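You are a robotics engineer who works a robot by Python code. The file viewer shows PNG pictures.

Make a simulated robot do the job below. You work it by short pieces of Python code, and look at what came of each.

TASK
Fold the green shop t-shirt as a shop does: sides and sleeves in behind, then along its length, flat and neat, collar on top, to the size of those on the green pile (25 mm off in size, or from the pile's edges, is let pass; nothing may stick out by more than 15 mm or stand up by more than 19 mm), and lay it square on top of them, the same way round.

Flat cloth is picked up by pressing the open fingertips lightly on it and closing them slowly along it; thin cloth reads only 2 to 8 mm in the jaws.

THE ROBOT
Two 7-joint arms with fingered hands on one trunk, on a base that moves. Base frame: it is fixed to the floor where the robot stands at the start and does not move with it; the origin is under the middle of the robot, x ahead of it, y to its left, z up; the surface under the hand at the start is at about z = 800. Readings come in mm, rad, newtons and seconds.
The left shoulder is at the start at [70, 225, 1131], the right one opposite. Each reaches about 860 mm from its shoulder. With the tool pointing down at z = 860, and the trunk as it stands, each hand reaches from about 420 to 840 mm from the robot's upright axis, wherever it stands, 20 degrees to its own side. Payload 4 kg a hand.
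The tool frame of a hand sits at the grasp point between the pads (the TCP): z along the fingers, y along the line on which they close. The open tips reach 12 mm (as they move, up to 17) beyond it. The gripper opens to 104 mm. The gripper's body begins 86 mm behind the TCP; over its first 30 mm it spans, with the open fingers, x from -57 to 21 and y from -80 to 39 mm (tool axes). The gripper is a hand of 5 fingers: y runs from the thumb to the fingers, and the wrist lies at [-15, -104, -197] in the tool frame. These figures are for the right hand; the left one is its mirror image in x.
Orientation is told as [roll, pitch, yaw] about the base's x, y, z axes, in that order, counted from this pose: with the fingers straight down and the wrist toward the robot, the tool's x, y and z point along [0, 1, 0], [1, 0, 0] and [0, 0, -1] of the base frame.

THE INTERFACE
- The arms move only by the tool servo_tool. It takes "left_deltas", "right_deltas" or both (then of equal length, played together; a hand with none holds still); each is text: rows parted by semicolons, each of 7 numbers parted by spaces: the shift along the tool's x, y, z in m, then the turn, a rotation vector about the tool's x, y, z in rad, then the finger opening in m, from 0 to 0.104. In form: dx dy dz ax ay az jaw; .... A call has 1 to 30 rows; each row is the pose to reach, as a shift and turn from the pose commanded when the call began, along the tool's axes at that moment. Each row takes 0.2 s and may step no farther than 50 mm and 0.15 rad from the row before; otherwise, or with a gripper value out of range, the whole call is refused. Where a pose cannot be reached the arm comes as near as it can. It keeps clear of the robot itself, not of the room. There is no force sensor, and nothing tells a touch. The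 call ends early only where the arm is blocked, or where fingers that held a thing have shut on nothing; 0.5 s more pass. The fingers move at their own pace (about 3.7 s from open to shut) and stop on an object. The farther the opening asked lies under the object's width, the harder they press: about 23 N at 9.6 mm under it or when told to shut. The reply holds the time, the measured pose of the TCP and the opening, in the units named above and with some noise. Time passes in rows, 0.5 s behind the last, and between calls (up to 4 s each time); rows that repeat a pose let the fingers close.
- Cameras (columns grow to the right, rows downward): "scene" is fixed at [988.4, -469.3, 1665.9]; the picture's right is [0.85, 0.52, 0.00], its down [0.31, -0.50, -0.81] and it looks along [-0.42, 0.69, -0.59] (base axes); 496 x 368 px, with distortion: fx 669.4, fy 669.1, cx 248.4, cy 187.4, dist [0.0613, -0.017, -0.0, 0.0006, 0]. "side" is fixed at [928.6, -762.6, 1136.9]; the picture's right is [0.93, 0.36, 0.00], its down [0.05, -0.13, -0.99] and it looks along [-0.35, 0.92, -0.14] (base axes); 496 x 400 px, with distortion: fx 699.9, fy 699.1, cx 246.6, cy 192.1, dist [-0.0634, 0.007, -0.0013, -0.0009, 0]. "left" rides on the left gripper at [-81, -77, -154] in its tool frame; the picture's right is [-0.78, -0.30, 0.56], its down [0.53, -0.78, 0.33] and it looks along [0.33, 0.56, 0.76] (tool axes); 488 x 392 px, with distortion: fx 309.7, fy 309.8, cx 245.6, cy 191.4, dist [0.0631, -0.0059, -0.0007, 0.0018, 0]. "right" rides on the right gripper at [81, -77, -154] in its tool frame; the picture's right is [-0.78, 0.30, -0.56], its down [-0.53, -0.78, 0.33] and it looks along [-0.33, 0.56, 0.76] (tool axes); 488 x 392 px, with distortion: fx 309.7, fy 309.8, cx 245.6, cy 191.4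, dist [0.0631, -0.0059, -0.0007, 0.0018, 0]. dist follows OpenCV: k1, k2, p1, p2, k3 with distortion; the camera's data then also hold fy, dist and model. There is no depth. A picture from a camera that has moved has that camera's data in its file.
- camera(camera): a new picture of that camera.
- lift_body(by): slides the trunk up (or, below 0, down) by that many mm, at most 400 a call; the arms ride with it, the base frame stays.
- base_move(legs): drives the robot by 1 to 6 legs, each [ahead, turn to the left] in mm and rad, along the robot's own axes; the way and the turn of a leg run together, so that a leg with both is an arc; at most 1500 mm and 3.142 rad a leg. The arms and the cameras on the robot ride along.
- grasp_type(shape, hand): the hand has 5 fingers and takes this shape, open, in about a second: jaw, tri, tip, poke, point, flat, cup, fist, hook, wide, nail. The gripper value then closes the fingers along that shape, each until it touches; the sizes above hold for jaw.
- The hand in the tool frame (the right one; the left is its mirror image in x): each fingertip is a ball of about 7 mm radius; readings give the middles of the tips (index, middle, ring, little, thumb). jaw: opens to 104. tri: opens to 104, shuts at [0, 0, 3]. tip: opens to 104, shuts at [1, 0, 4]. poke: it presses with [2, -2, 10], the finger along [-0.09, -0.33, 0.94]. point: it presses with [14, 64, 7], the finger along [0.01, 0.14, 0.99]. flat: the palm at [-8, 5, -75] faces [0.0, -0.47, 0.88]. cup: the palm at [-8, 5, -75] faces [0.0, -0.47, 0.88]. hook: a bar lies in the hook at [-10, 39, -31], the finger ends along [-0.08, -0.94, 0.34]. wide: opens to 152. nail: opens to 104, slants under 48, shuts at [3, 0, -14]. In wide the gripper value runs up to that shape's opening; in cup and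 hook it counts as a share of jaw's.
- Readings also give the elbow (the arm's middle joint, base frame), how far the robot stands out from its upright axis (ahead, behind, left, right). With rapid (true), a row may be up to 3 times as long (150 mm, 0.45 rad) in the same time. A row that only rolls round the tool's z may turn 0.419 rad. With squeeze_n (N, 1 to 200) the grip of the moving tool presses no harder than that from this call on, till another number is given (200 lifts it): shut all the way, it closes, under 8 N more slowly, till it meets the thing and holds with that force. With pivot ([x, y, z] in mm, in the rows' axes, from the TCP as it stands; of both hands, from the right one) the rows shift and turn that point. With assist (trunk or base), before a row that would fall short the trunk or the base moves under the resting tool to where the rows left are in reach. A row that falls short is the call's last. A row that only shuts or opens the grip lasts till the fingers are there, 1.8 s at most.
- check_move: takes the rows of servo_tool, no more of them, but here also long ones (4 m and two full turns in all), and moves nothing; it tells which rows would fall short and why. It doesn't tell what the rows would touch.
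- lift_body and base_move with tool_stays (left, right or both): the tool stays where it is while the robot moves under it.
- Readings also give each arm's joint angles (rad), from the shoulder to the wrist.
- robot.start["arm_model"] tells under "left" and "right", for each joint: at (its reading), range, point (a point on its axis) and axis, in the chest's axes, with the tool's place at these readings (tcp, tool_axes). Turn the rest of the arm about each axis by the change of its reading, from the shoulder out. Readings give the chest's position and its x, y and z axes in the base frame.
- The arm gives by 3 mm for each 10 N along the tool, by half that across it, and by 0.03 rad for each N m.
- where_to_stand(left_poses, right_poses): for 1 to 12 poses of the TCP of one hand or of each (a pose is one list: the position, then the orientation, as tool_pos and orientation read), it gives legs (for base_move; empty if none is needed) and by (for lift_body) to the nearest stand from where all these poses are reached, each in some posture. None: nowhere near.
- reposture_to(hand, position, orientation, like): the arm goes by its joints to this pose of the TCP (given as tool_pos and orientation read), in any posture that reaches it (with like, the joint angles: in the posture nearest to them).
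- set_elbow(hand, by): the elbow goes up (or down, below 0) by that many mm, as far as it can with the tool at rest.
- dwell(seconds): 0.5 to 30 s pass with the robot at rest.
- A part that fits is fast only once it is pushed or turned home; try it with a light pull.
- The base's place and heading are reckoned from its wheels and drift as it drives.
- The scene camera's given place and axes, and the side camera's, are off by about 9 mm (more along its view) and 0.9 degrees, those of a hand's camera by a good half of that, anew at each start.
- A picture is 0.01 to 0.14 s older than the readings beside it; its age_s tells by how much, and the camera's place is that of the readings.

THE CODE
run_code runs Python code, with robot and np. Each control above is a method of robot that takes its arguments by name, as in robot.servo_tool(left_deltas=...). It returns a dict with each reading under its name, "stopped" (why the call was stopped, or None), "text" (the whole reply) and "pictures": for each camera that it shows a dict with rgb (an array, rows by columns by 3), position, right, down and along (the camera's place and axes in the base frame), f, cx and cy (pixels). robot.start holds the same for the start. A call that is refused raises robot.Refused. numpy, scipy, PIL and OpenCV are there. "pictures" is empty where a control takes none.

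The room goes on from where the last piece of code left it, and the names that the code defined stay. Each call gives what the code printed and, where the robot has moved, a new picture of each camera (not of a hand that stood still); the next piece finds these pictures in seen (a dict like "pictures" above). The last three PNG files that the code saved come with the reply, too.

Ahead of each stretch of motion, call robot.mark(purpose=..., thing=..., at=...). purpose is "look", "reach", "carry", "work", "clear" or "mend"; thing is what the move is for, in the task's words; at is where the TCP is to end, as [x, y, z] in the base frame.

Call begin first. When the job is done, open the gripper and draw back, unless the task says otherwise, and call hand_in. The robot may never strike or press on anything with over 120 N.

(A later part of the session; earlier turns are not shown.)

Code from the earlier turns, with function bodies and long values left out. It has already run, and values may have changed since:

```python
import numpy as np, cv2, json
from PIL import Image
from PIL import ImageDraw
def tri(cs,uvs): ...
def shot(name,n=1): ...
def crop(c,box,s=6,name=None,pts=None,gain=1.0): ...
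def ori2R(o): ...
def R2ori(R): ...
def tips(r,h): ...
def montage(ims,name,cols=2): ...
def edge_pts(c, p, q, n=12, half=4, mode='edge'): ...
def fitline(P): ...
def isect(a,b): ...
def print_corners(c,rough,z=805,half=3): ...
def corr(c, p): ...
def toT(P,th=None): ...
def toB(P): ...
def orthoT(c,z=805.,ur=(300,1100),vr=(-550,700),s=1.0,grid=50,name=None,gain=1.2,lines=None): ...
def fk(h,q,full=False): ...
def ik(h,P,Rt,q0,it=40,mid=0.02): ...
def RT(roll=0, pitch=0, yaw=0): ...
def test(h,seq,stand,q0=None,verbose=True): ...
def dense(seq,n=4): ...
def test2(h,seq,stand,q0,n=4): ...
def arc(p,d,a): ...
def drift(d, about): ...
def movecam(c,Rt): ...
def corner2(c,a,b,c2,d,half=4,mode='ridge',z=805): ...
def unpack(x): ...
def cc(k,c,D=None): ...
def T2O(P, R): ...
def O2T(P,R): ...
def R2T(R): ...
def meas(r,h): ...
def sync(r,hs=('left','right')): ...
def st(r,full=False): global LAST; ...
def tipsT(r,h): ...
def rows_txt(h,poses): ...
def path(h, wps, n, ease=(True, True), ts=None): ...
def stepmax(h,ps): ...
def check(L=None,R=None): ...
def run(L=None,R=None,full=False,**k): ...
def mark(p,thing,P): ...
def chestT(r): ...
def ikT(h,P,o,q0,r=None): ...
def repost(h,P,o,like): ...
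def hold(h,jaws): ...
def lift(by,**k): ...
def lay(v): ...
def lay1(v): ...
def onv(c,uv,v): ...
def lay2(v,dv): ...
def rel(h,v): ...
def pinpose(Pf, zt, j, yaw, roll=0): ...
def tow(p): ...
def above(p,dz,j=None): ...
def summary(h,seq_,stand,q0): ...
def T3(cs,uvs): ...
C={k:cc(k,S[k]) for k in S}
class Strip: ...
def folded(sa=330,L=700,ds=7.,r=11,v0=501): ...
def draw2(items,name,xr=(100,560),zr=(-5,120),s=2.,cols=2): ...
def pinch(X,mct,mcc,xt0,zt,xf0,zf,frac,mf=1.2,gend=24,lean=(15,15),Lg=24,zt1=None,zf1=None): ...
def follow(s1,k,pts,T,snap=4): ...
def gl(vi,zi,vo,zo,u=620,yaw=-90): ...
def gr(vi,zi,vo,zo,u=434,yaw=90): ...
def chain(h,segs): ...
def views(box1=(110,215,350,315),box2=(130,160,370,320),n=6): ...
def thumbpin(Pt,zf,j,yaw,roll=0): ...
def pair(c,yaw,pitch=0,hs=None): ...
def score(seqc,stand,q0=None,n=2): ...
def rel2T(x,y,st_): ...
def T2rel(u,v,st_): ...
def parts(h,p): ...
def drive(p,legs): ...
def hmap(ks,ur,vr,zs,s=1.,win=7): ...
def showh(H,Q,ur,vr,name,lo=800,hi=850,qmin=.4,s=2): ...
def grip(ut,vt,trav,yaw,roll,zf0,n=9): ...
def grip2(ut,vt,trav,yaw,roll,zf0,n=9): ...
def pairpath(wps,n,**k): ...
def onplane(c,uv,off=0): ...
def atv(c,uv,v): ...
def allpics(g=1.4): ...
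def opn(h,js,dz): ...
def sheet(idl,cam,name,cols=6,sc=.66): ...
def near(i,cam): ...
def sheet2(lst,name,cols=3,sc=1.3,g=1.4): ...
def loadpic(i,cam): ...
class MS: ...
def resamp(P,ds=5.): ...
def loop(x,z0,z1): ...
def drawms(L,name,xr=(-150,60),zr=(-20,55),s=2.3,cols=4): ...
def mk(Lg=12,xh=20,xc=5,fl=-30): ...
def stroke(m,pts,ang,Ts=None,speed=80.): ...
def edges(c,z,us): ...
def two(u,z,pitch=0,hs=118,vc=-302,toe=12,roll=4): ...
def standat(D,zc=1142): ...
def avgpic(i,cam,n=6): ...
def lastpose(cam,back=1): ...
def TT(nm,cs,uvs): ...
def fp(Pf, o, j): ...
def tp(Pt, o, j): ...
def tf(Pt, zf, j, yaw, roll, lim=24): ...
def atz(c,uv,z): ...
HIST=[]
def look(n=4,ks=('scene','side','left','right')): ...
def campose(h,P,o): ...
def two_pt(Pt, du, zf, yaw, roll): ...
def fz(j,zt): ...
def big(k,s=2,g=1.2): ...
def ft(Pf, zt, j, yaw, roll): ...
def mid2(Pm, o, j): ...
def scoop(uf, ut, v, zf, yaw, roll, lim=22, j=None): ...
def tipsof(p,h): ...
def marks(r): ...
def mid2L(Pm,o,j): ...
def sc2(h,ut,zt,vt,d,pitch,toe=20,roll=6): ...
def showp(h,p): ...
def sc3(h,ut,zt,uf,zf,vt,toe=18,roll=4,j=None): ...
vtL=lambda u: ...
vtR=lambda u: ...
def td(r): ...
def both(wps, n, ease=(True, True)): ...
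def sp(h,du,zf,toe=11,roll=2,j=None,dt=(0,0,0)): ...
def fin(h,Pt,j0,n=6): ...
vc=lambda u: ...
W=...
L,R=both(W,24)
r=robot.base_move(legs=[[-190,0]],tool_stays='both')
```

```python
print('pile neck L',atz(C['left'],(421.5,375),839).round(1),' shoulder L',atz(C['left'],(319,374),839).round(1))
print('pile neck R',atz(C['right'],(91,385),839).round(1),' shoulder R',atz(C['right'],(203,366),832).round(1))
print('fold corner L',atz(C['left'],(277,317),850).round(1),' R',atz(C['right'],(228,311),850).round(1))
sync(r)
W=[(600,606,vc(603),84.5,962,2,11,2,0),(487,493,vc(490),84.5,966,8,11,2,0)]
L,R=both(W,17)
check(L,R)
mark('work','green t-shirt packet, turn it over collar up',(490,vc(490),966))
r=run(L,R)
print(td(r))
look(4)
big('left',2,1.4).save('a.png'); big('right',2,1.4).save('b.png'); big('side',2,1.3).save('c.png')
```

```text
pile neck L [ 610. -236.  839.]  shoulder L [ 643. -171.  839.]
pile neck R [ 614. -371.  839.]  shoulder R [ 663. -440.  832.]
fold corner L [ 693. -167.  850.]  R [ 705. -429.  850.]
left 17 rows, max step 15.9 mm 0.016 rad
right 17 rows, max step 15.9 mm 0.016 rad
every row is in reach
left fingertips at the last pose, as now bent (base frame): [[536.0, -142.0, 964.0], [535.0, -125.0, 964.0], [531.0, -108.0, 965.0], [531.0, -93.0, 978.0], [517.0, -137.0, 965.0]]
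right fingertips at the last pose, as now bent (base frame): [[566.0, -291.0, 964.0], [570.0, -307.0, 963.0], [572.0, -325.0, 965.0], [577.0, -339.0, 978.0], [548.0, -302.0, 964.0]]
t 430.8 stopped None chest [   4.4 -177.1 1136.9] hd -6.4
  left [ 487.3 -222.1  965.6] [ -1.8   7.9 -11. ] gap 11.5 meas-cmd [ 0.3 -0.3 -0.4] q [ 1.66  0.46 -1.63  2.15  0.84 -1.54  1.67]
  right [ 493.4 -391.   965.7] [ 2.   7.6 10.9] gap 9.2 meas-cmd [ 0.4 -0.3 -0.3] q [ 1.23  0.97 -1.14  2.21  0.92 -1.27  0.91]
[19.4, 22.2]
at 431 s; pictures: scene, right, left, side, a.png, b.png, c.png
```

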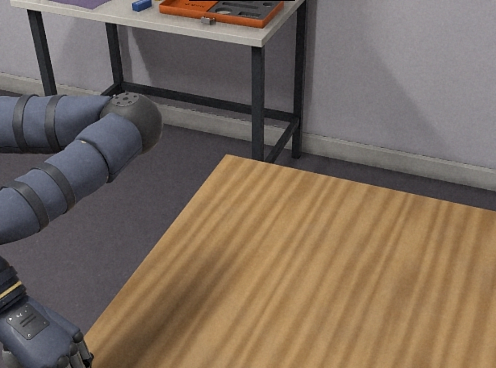

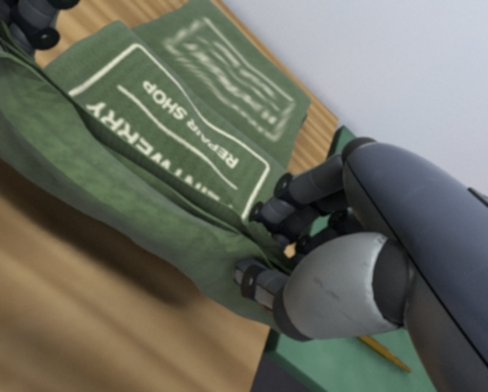

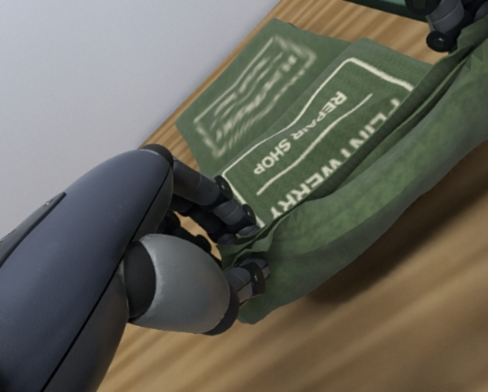

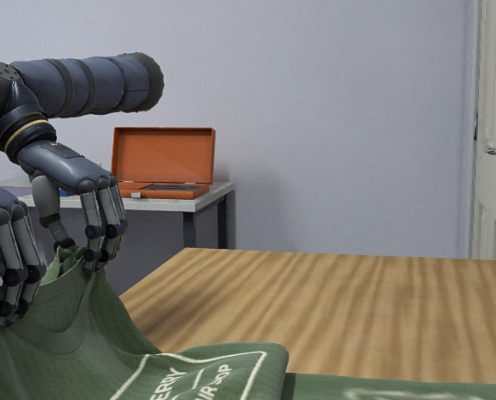

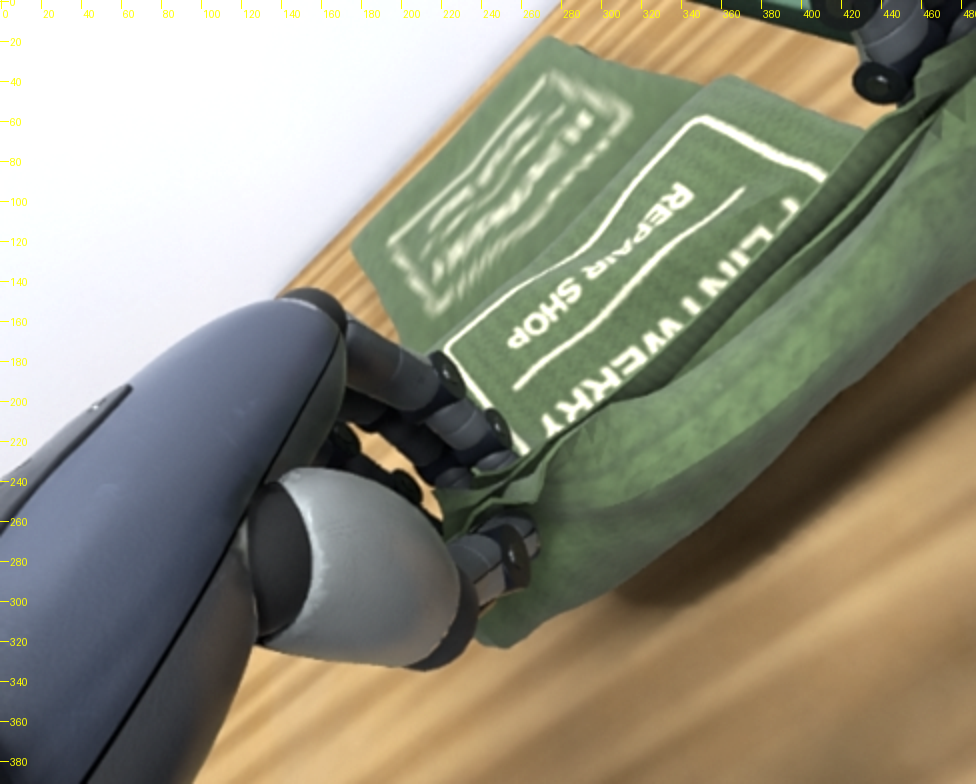

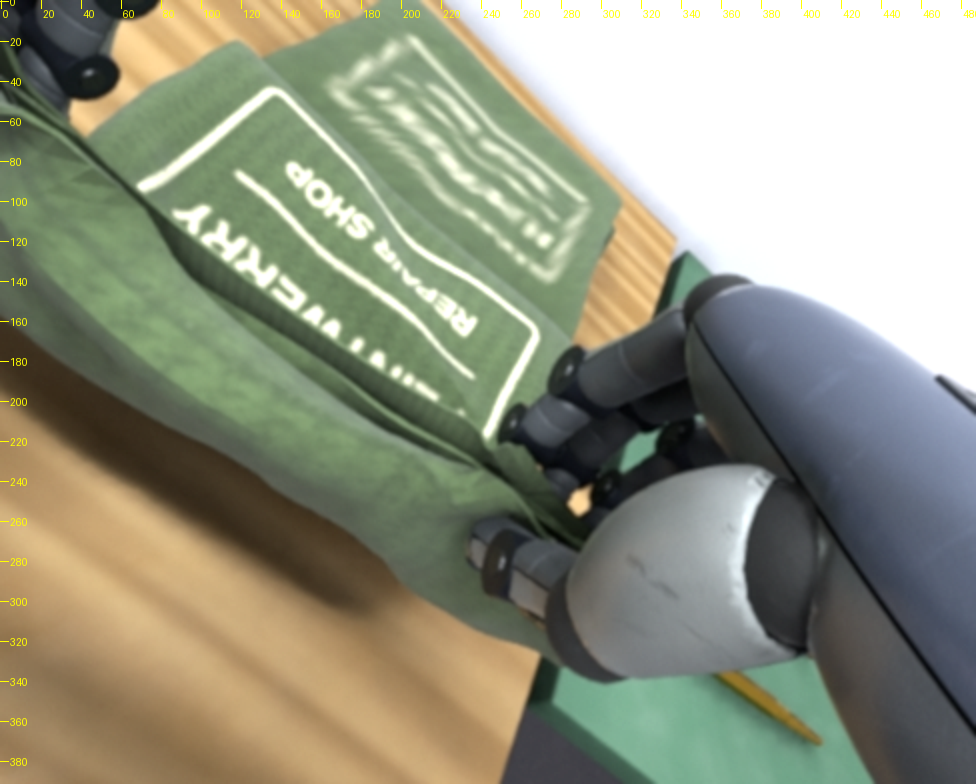

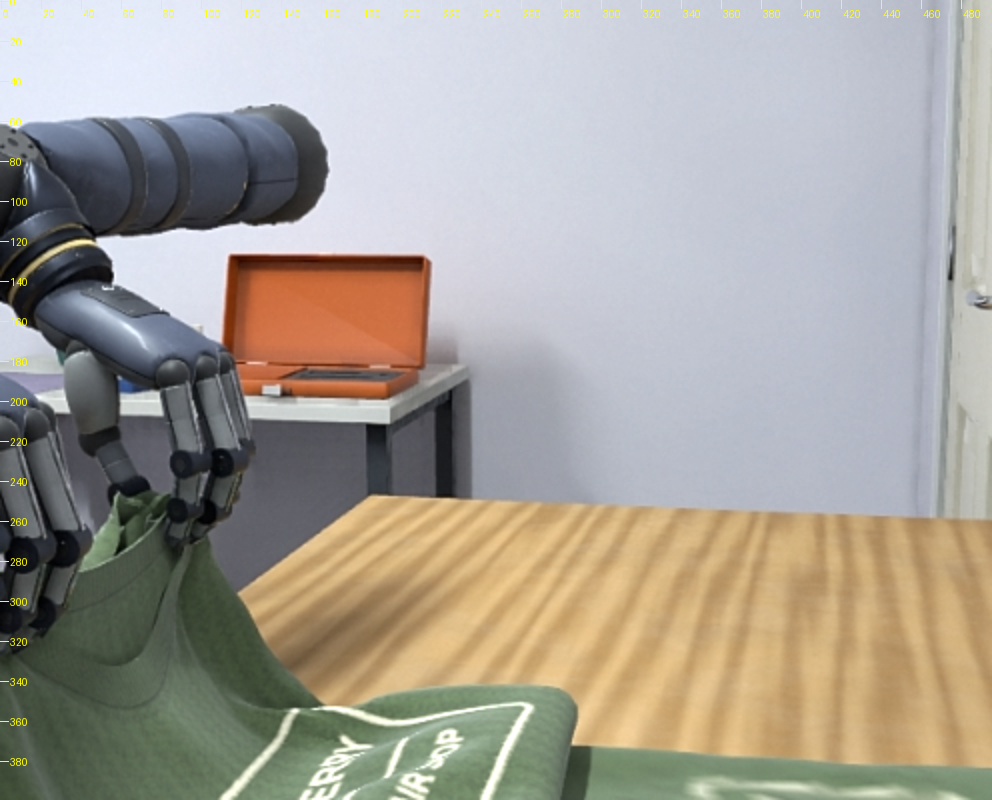

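```python
cs=[C['left'],C['right']]
TT('print far L',cs,[(222,174),(136,45)])
TT('print far R',cs,[(352,59),(268,167)])
TT('pile print far L',cs,[(195,121),(205,18)])
TT('pile print far R',cs,[(274,37),(293,103)])
TT('line L',cs,[(257,194),(119,87)])
TT('line R',cs,[(371,94),(236,189)])
ur=(500,800); vr=(-460,-140)
H,Q=hmap(('left','right'),ur,vr,np.arange(800,930,2.),win=6)
I=showh(H,Q,ur,vr,None,lo=820,hi=920,qmin=.45,s=3)
o=orthoT(C['left'],z=870,ur=ur,vr=vr,s=3,grid=20,gain=1.3)
montage([I,o],'a.png')
crop(C['side'],(0,230,330,400),5,'b.png',gain=1.4)
```

```text
print far L [ 681.8 -201.2  874. ] [[0.4, 0.4], [0.4, -0.5]]
print far R [ 671.4 -396.2  879.4] [[-0.5, -0.7], [-0.5, 0.5]]
pile print far L [ 884.1 -193.7  844.8] [[-0.2, -0.3], [-0.3, 0.3]]
pile print far R [ 915.7 -391.   833.5] [[0.2, 0.3], [0.3, -0.3]]
line L [ 637.1 -220.6  852.3] [[-0.1, -0.1], [-0.1, 0.1]]
line R [ 628.8 -382.2  861.1] [[0.0, 0.0], [0.0, -0.0]]
at 431 s; pictures: a.png, b.png
```

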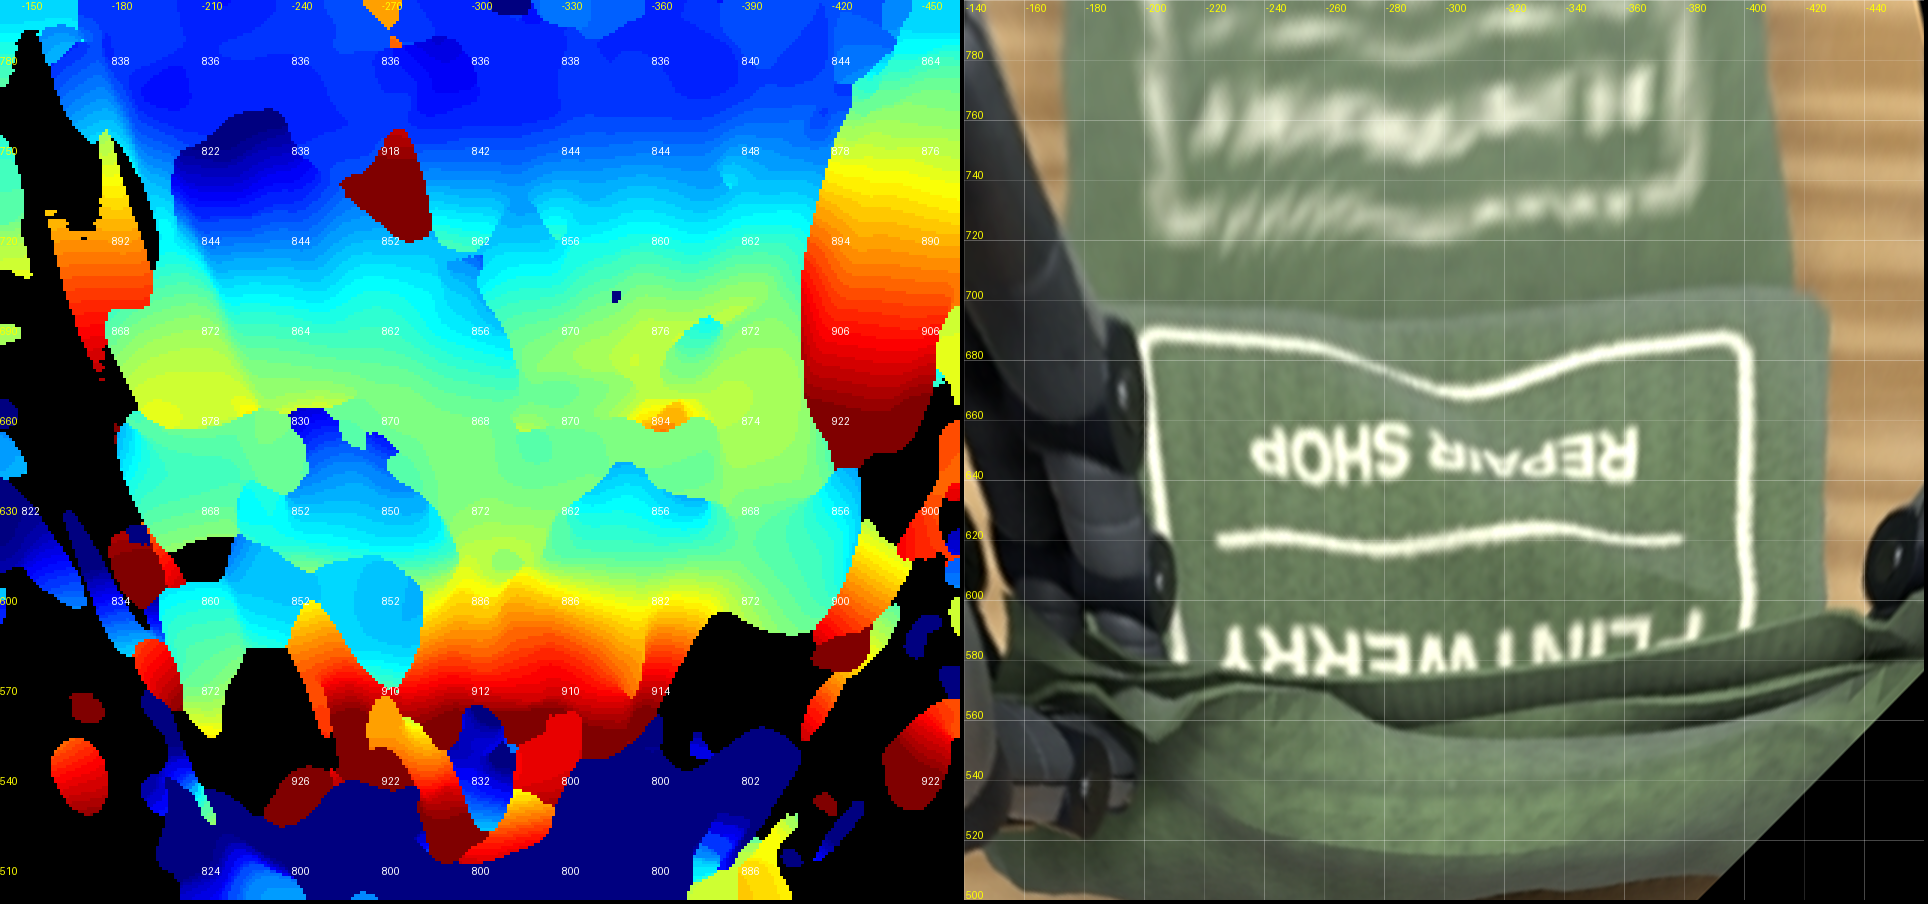

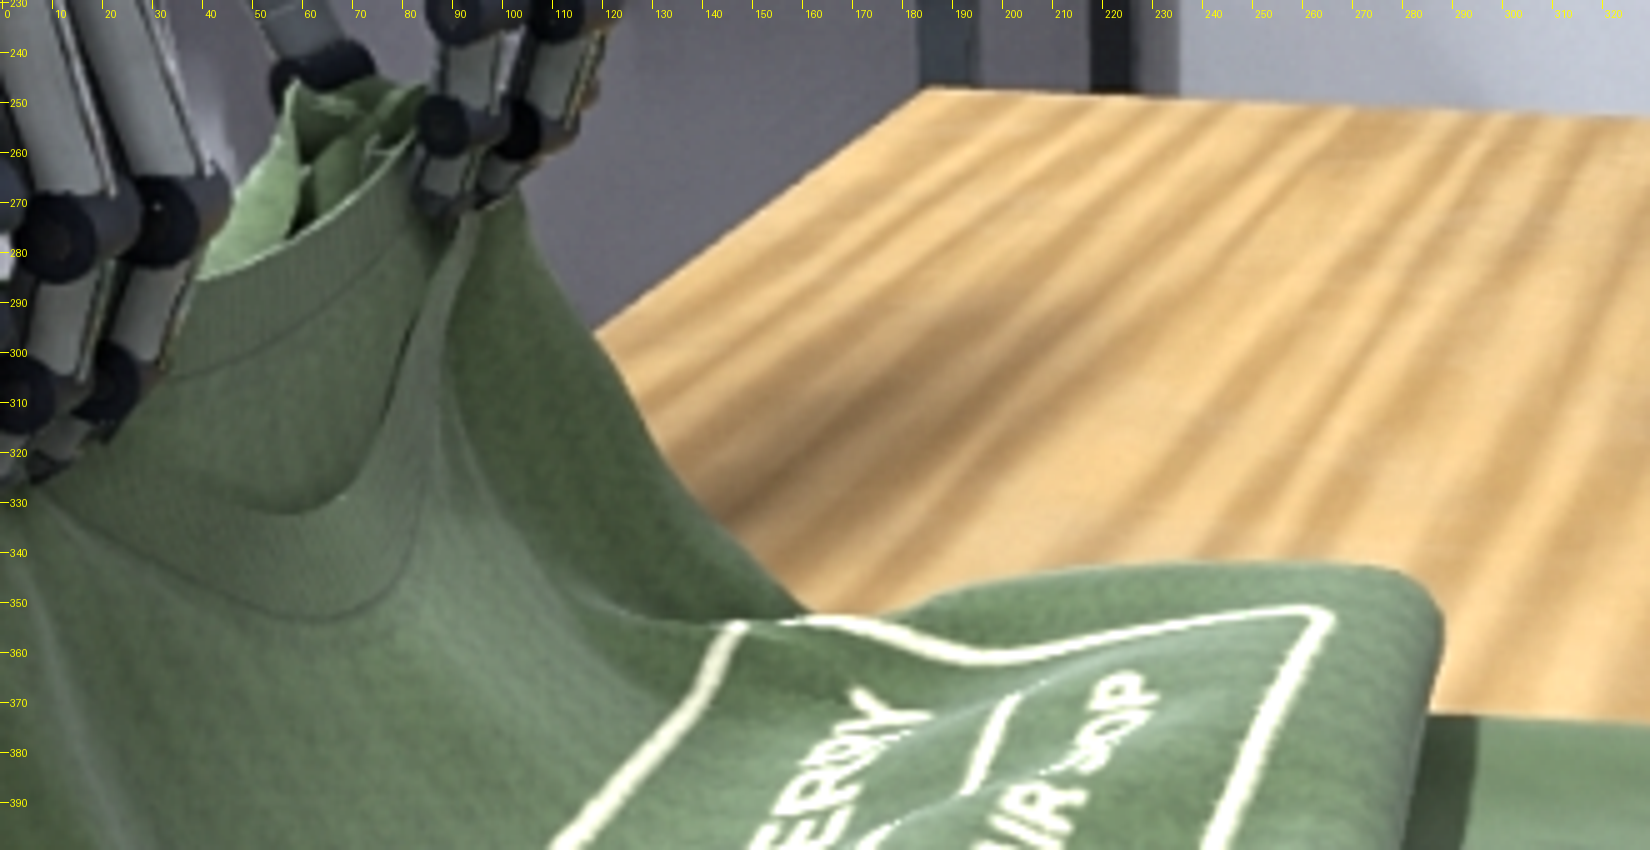

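```python
W=[(447,453,vc(450),84.5,952,14,11,2,0),(417,423,vc(420),84.5,915,20,11,2,0),(405,411,vc(408),84.5,872,24,11,2,0)]
L,R=both(W,13)
check(L,R)
```

```text
left 13 rows, max step 14.1 mm 0.031 rad
right 13 rows, max step 14.1 mm 0.031 rad
right hand would fall short: row 8, 9, 10, 11 (row 8: joint 4 at its end (1 is at the shoulder); short by 4.0 mm and 0.0 rad; another posture of the arm reaches the last pose; with assist the robot looks for a place from which the rows are in reach)
left fingertips at the last pose, as now bent (base frame): [[455.0, -158.0, 875.0], [455.0, -141.0, 874.0], [451.0, -124.0, 874.0], [447.0, -110.0, 886.0], [437.0, -154.0, 870.0]]
right fingertips at the last pose, as now bent (base frame): [[486.0, -307.0, 874.0], [490.0, -324.0, 873.0], [492.0, -341.0, 873.0], [493.0, -356.0, 885.0], [468.0, -318.0, 868.0]]
at 431 s; pictures: scene, side
```

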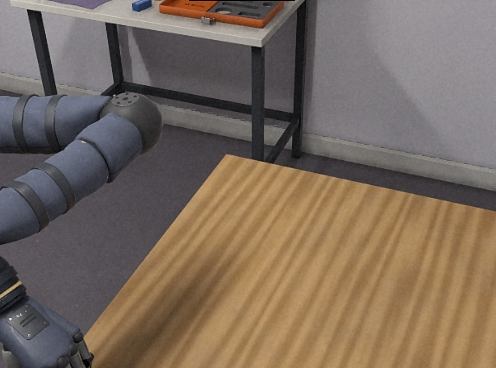

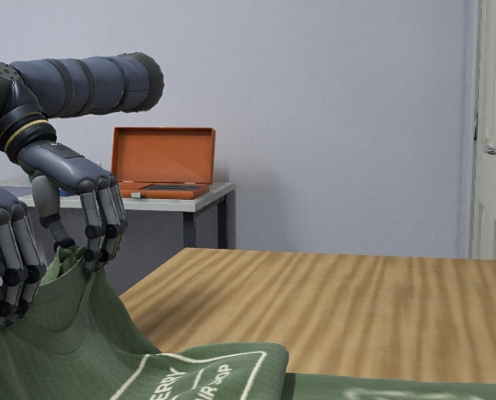

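```python
for W in ([(447,453,vc(450),84.5,952,9,11,2,0),(417,423,vc(420),84.5,915,12,11,2,0),(405,411,vc(408),84.5,872,17,11,2,0),(402,408,vc(405),84.5,825,26,11,2,0)],
          [(447,453,vc(450),84.5,952,9,11,2,0),(417,423,vc(420),84.5,915,12,11,2,0),(405,411,vc(408),84.5,872,17,11,2,0),(402,408,vc(405),84.5,825,22,11,2,0),(340,346,vc(343),84.5,818,10,11,2,40)]):
    L,R=both(W,24); check(L,R)
```

```text
left 24 rows, max step 10.7 mm 0.026 rad
right 24 rows, max step 10.7 mm 0.026 rad
every row is in reach
left fingertips at the last pose, as now bent (base frame): [[452.0, -159.0, 828.0], [452.0, -142.0, 827.0], [448.0, -125.0, 827.0], [444.0, -110.0, 839.0], [434.0, -154.0, 823.0]]
right fingertips at the last pose, as now bent (base frame): [[483.0, -307.0, 828.0], [487.0, -324.0, 826.0], [489.0, -342.0, 826.0], [490.0, -357.0, 838.0], [465.0, -319.0, 821.0]]
left 24 rows, max step 14.6 mm 0.045 rad
right 24 rows, max step 14.6 mm 0.045 rad
right hand would fall short: row 22, 23, 24 (row 22: joint 4 at its end (1 is at the shoulder); short by 8.0 mm and 0.035 rad; the last pose is in reach with the trunk moved by 50.0 mm; with assist the robot looks for a place from which the rows are in reach)
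left fingertips at the last pose, as now bent (base frame): [[392.0, -171.0, 817.0], [391.0, -154.0, 816.0], [387.0, -137.0, 818.0], [386.0, -123.0, 830.0], [372.0, -167.0, 817.0]]
right fingertips at the last pose, as now bent (base frame): [[423.0, -320.0, 817.0], [426.0, -337.0, 816.0], [428.0, -354.0, 817.0], [432.0, -368.0, 830.0], [404.0, -331.0, 816.0]]
at 431 s; pictures: scene, side
```

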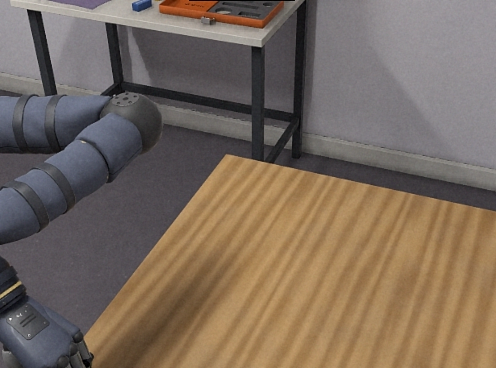

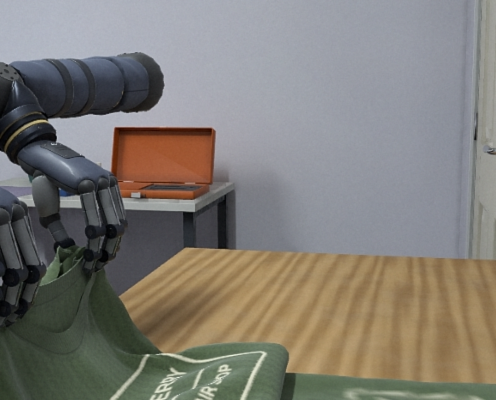

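```python
mark('work','green t-shirt packet, turn it over collar up',(408,vc(408),872))
r=robot.base_move(legs=[[-45,0]]); st(r); sync(r)
W=[(419,425,vc(422),84.5,925,14,11,2,0),(405,411,vc(408),84.5,872,20,11,2,0)]
L,R=both(W,10); check(L,R)
r=run(L,R)
print(td(r))
look(4)
big('left',2,1.3).save('a.png'); big('right',2,1.3).save('b.png'); big('side',2,1.3).save('c.png')
```

```text
t 432.3 stopped None chest [ -38.8 -172.1 1136.9] hd -6.0
  left [ 443.7 -216.8  965.1] [ -2.2   7.9 -10.9] gap 11.5 meas-cmd [-43.3   5.   -0.9] q [ 1.66  0.46 -1.63  2.15  0.84 -1.53  1.67]
  right [ 450.  -385.9  965.2] [ 2.2  8.  10.9] gap 9.2 meas-cmd [-43.    4.9  -0.8] q [ 1.22  0.98 -1.13  2.21  0.92 -1.26  0.91]
left 10 rows, max step 14.9 mm 0.032 rad
right 10 rows, max step 14.9 mm 0.031 rad
every row is in reach
left fingertips at the last pose, as now bent (base frame): [[454.0, -158.0, 874.0], [454.0, -141.0, 873.0], [450.0, -124.0, 874.0], [447.0, -110.0, 886.0], [435.0, -154.0, 871.0]]
right fingertips at the last pose, as now bent (base frame): [[485.0, -307.0, 874.0], [489.0, -323.0, 873.0], [490.0, -341.0, 873.0], [492.0, -356.0, 886.0], [466.0, -318.0, 869.0]]
t 434.9 stopped None chest [ -40.3 -171.7 1136.7] hd -6.0
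  left [ 403.7 -224.5  872.3] [ -2.   19.9 -11. ] gap 11.5 meas-cmd [-1.3  0.   0.3] q [ 1.47  0.34 -1.92  2.26  0.31 -1.69  1.96]
  right [ 409.7 -393.   872.5] [ 1.7 20.  10.9] gap 9.6 meas-cmd [-1.3  0.5  0.5] q [ 0.82  1.14 -1.21  2.38  0.26 -0.97  1.18]
[18.2, 22.2]
at 435 s; pictures: scene, right, left, side, a.png, b.png, c.png
```

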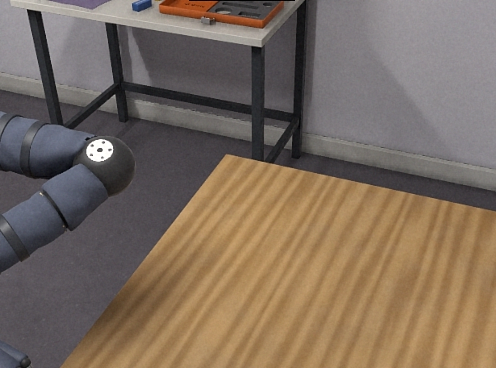

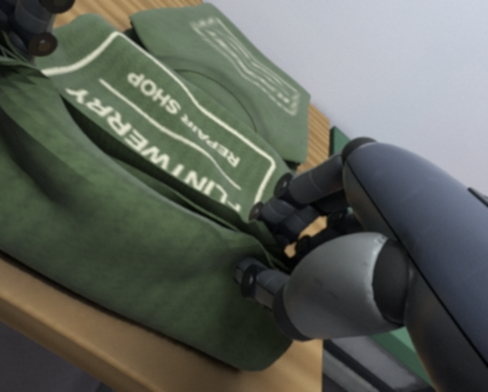

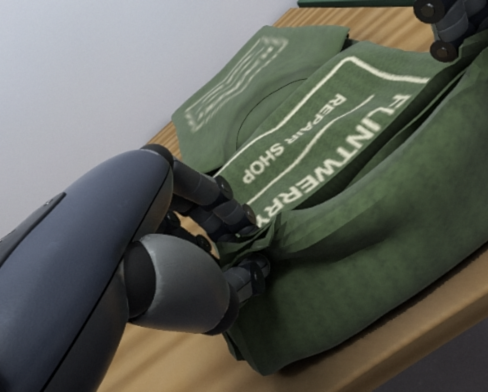

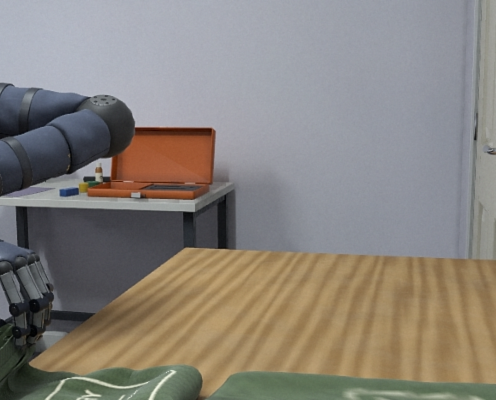

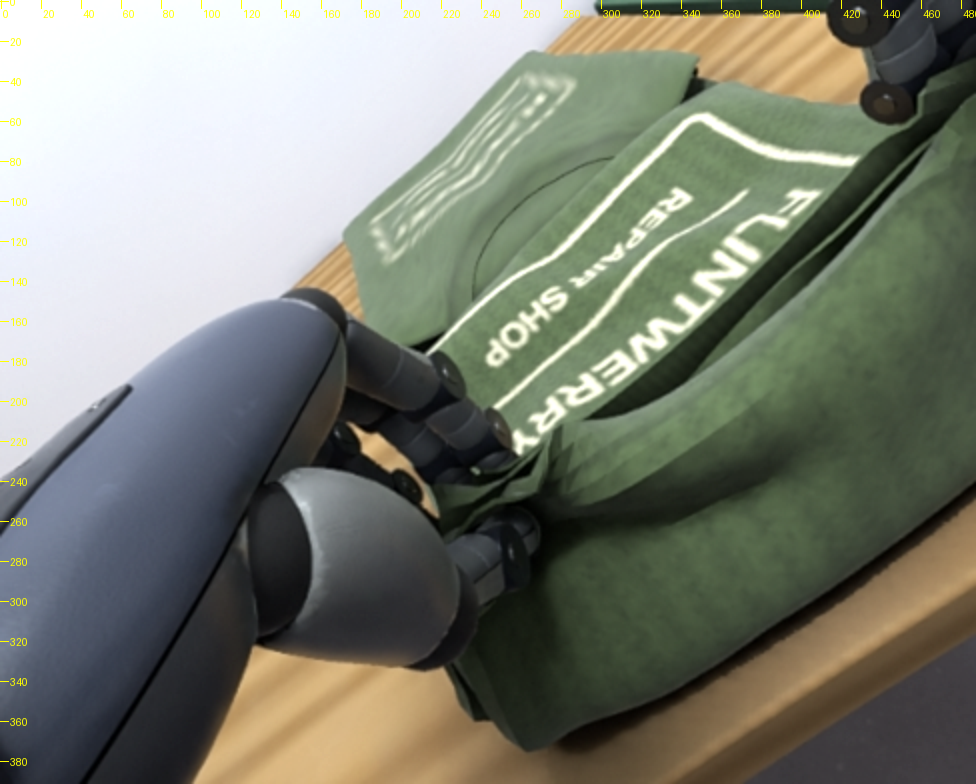

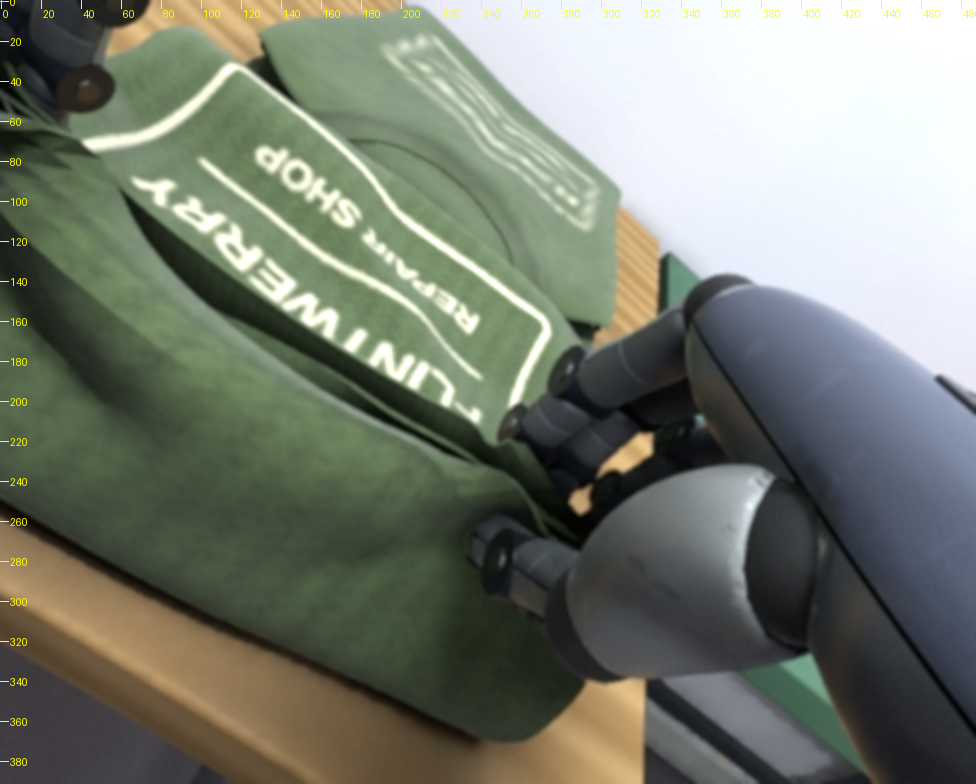

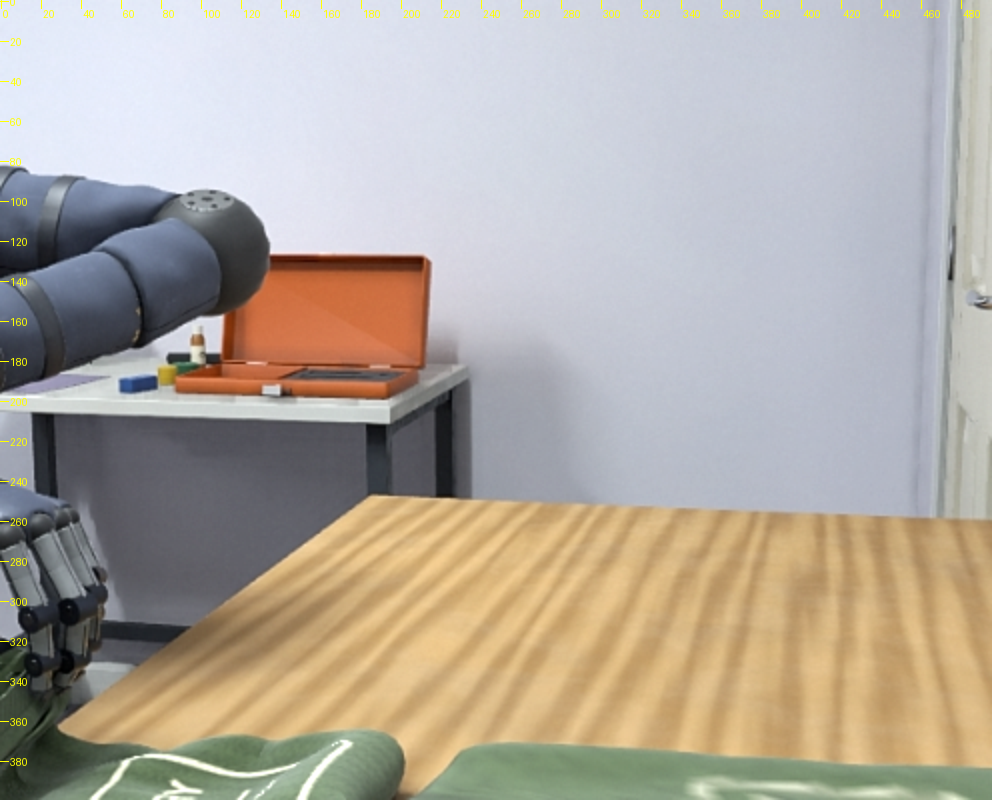

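```python
cs=[C['left'],C['right']]
TT('print far R',cs,[(349,58),(273,164)])
TT('line R',cs,[(373,95),(240,189)])
TT('line L',cs,[(243,206),(100,80)])
TT('P of SHOP',cs,[(246,179),(132,77)])
TT('R of REPAIR',cs,[(340,98),(235,162)])
ur=(340,700); vr=(-460,-150)
H,Q=hmap(('left','right'),ur,vr,np.arange(796,900,2.),win=6)
I=showh(H,Q,ur,vr,None,lo=800,hi=880,qmin=.45,s=3)
o=orthoT(C['left'],z=840,ur=ur,vr=vr,s=3,grid=20,gain=1.3)
montage([I,o],'a.png')
crop(C['side'],(0,300,300,400),6,'b.png',gain=1.4)
print(atz(C['left'],(265,375),803),atz(C['right'],(255,370),803))
for uv in[(200,382),(185,366),(172,371),(60,379)]:
    print(uv,[atz(C['side'],uv,z).round() for z in(830,845,860)])
```

```text
print far R [ 587.7 -395.   841. ] [[0.1, 0.2], [0.1, -0.1]]
line R [ 535.9 -379.7  821. ] [[-0.1, -0.2], [-0.1, 0.1]]
line L [ 551.7 -210.1  805.4] [[0.2, 0.2], [0.2, -0.2]]
P of SHOP [ 554.3 -233.6  829. ] [[-0.1, -0.1], [-0.1, 0.1]]
R of REPAIR [ 560.3 -360.   827.3] [[0.0, 0.0], [0.0, -0.0]]
[ 383. -175.  803.] [ 400. -453.  803.]
(200, 382) [array([ 608., -196.,  830.]), array([ 618., -230.,  845.]), array([ 627., -265.,  860.])]
(185, 366) [array([ 579., -154.,  830.]), array([ 590., -190.,  845.]), array([ 601., -227.,  860.])]
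(172, 371) [array([ 569., -171.,  830.]), array([ 580., -207.,  845.]), array([ 592., -243.,  860.])]
(60, 379) [array([ 454., -220.,  830.]), array([ 471., -253.,  845.]), array([ 488., -286.,  860.])]
at 435 s; pictures: a.png, b.png
```

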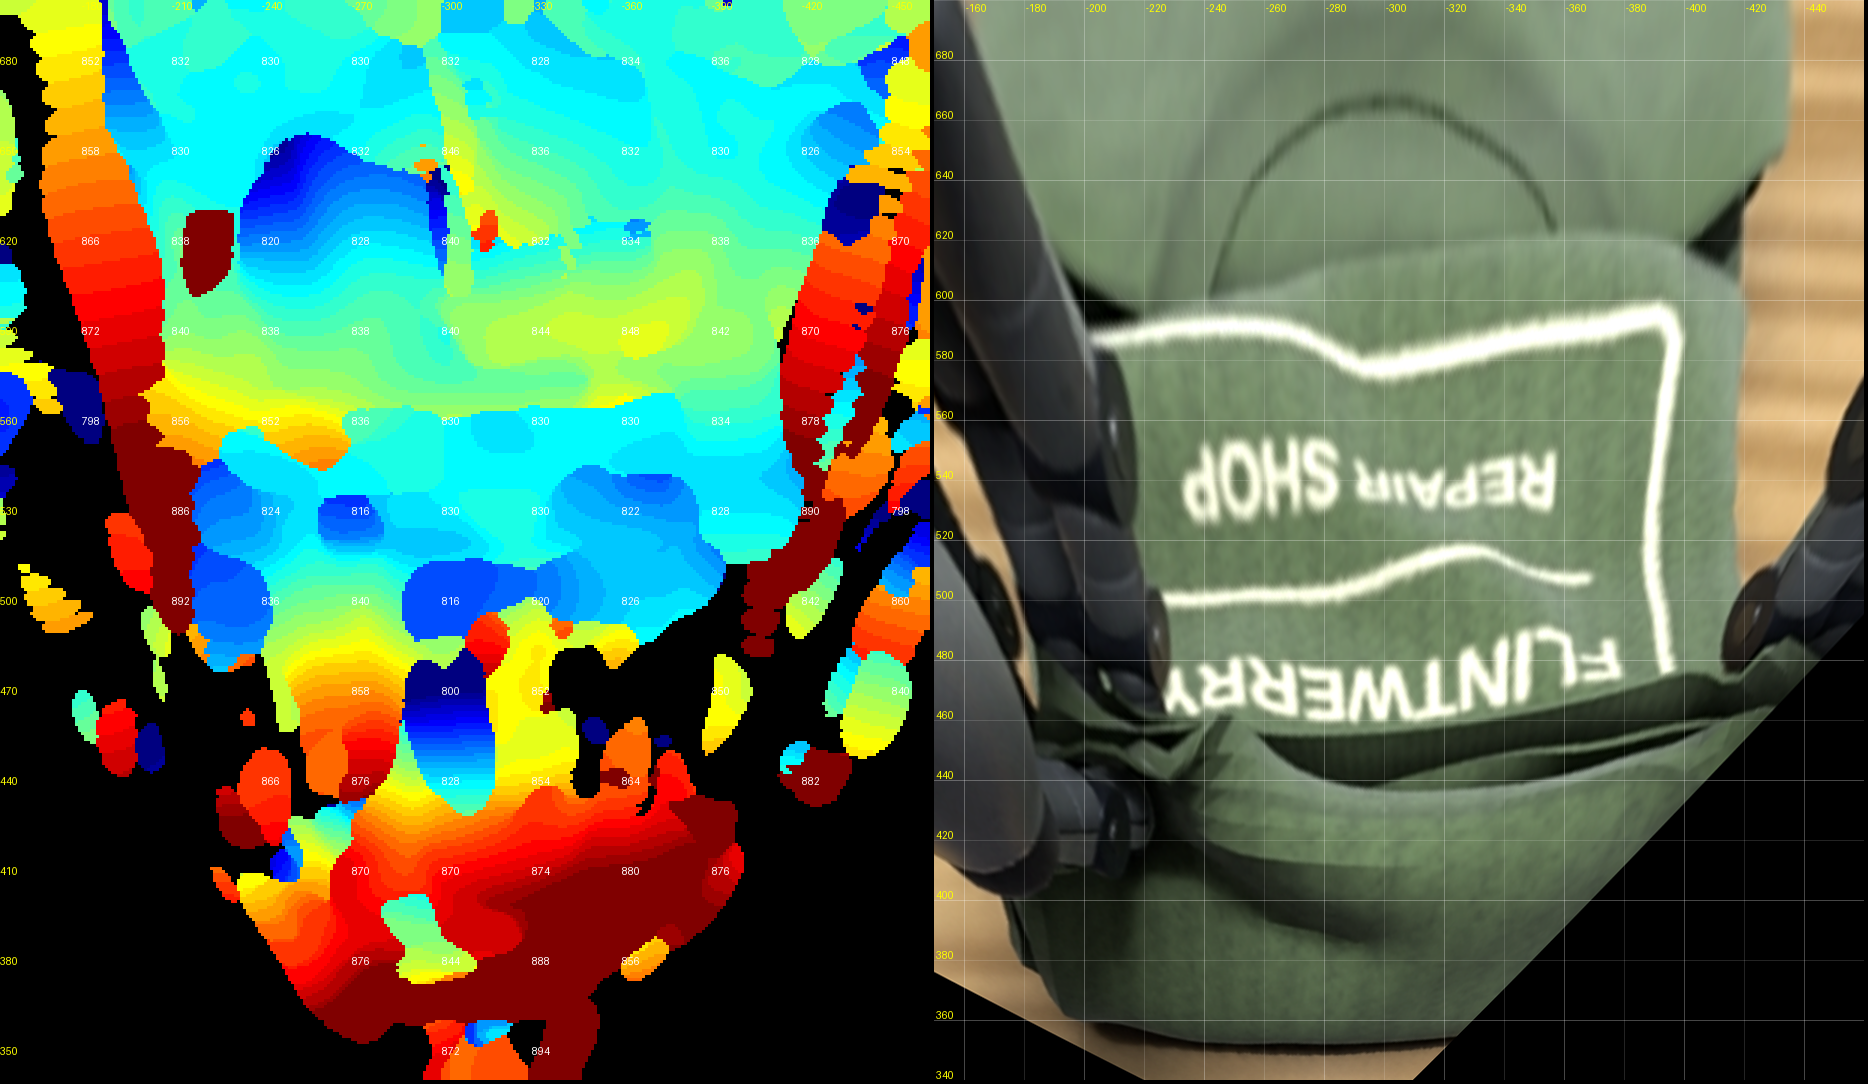

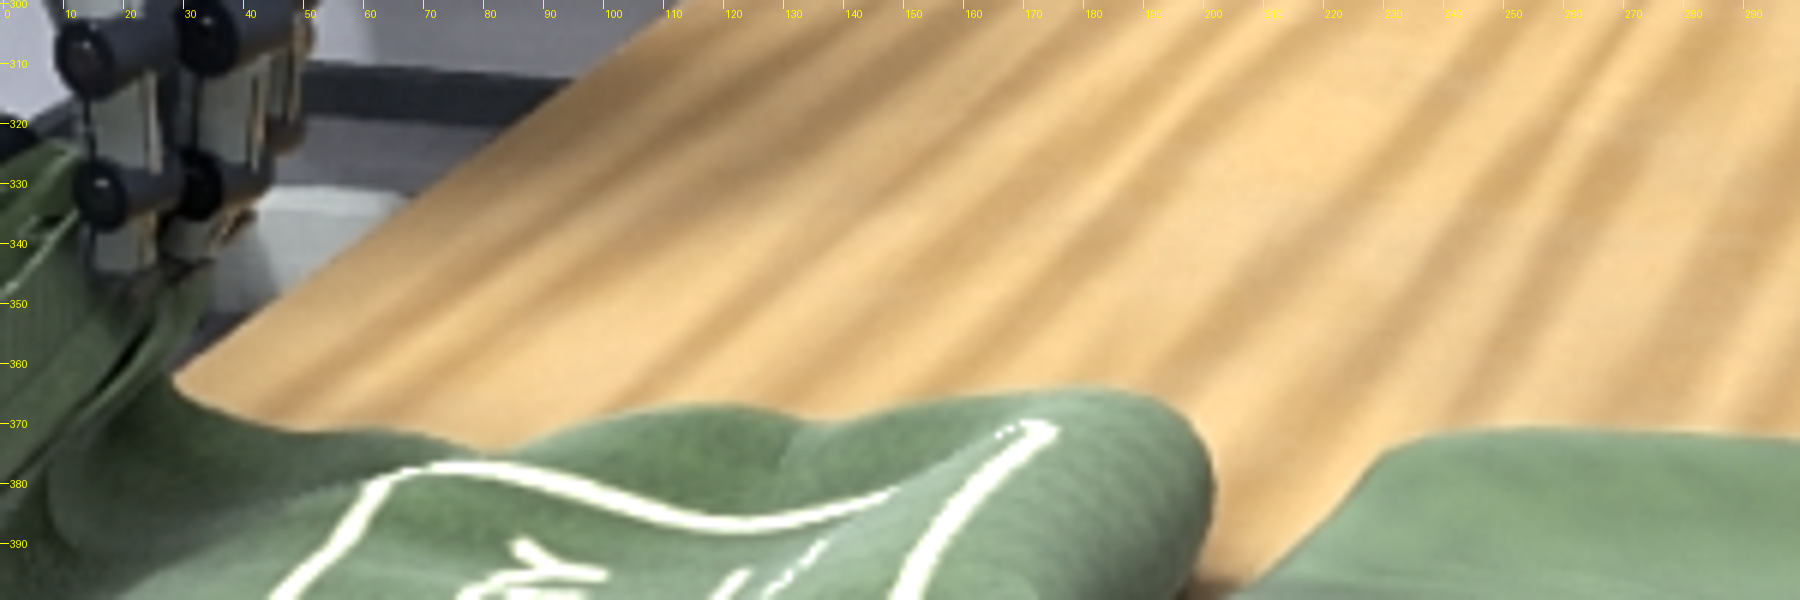

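```python
print(len(HIST))
def sheet(idx,k,name,w=248,cols=8):
    ims=[]
    for i in idx:
        c=HIST[i].get(k)
        I=Image.fromarray(np.clip(c['rgb']*1.2,0,255).astype(np.uint8)).resize((w-4,int((w-4)*c['rgb'].shape[0]/c['rgb'].shape[1])))
        ImageDraw.Draw(I).text((3,3),str(i),fill='red'); ims.append(I)
    return montage(ims,name,cols)
n=len(HIST)
sheet(range(0,min(n,48)),'side','a.png')
if n>48: sheet(range(48,min(n,96)),'side','b.png')
if n>96: sheet(range(96,min(n,144)),'side','c.png')
```

```text
64
at 435 s; pictures: a.png, b.png
```

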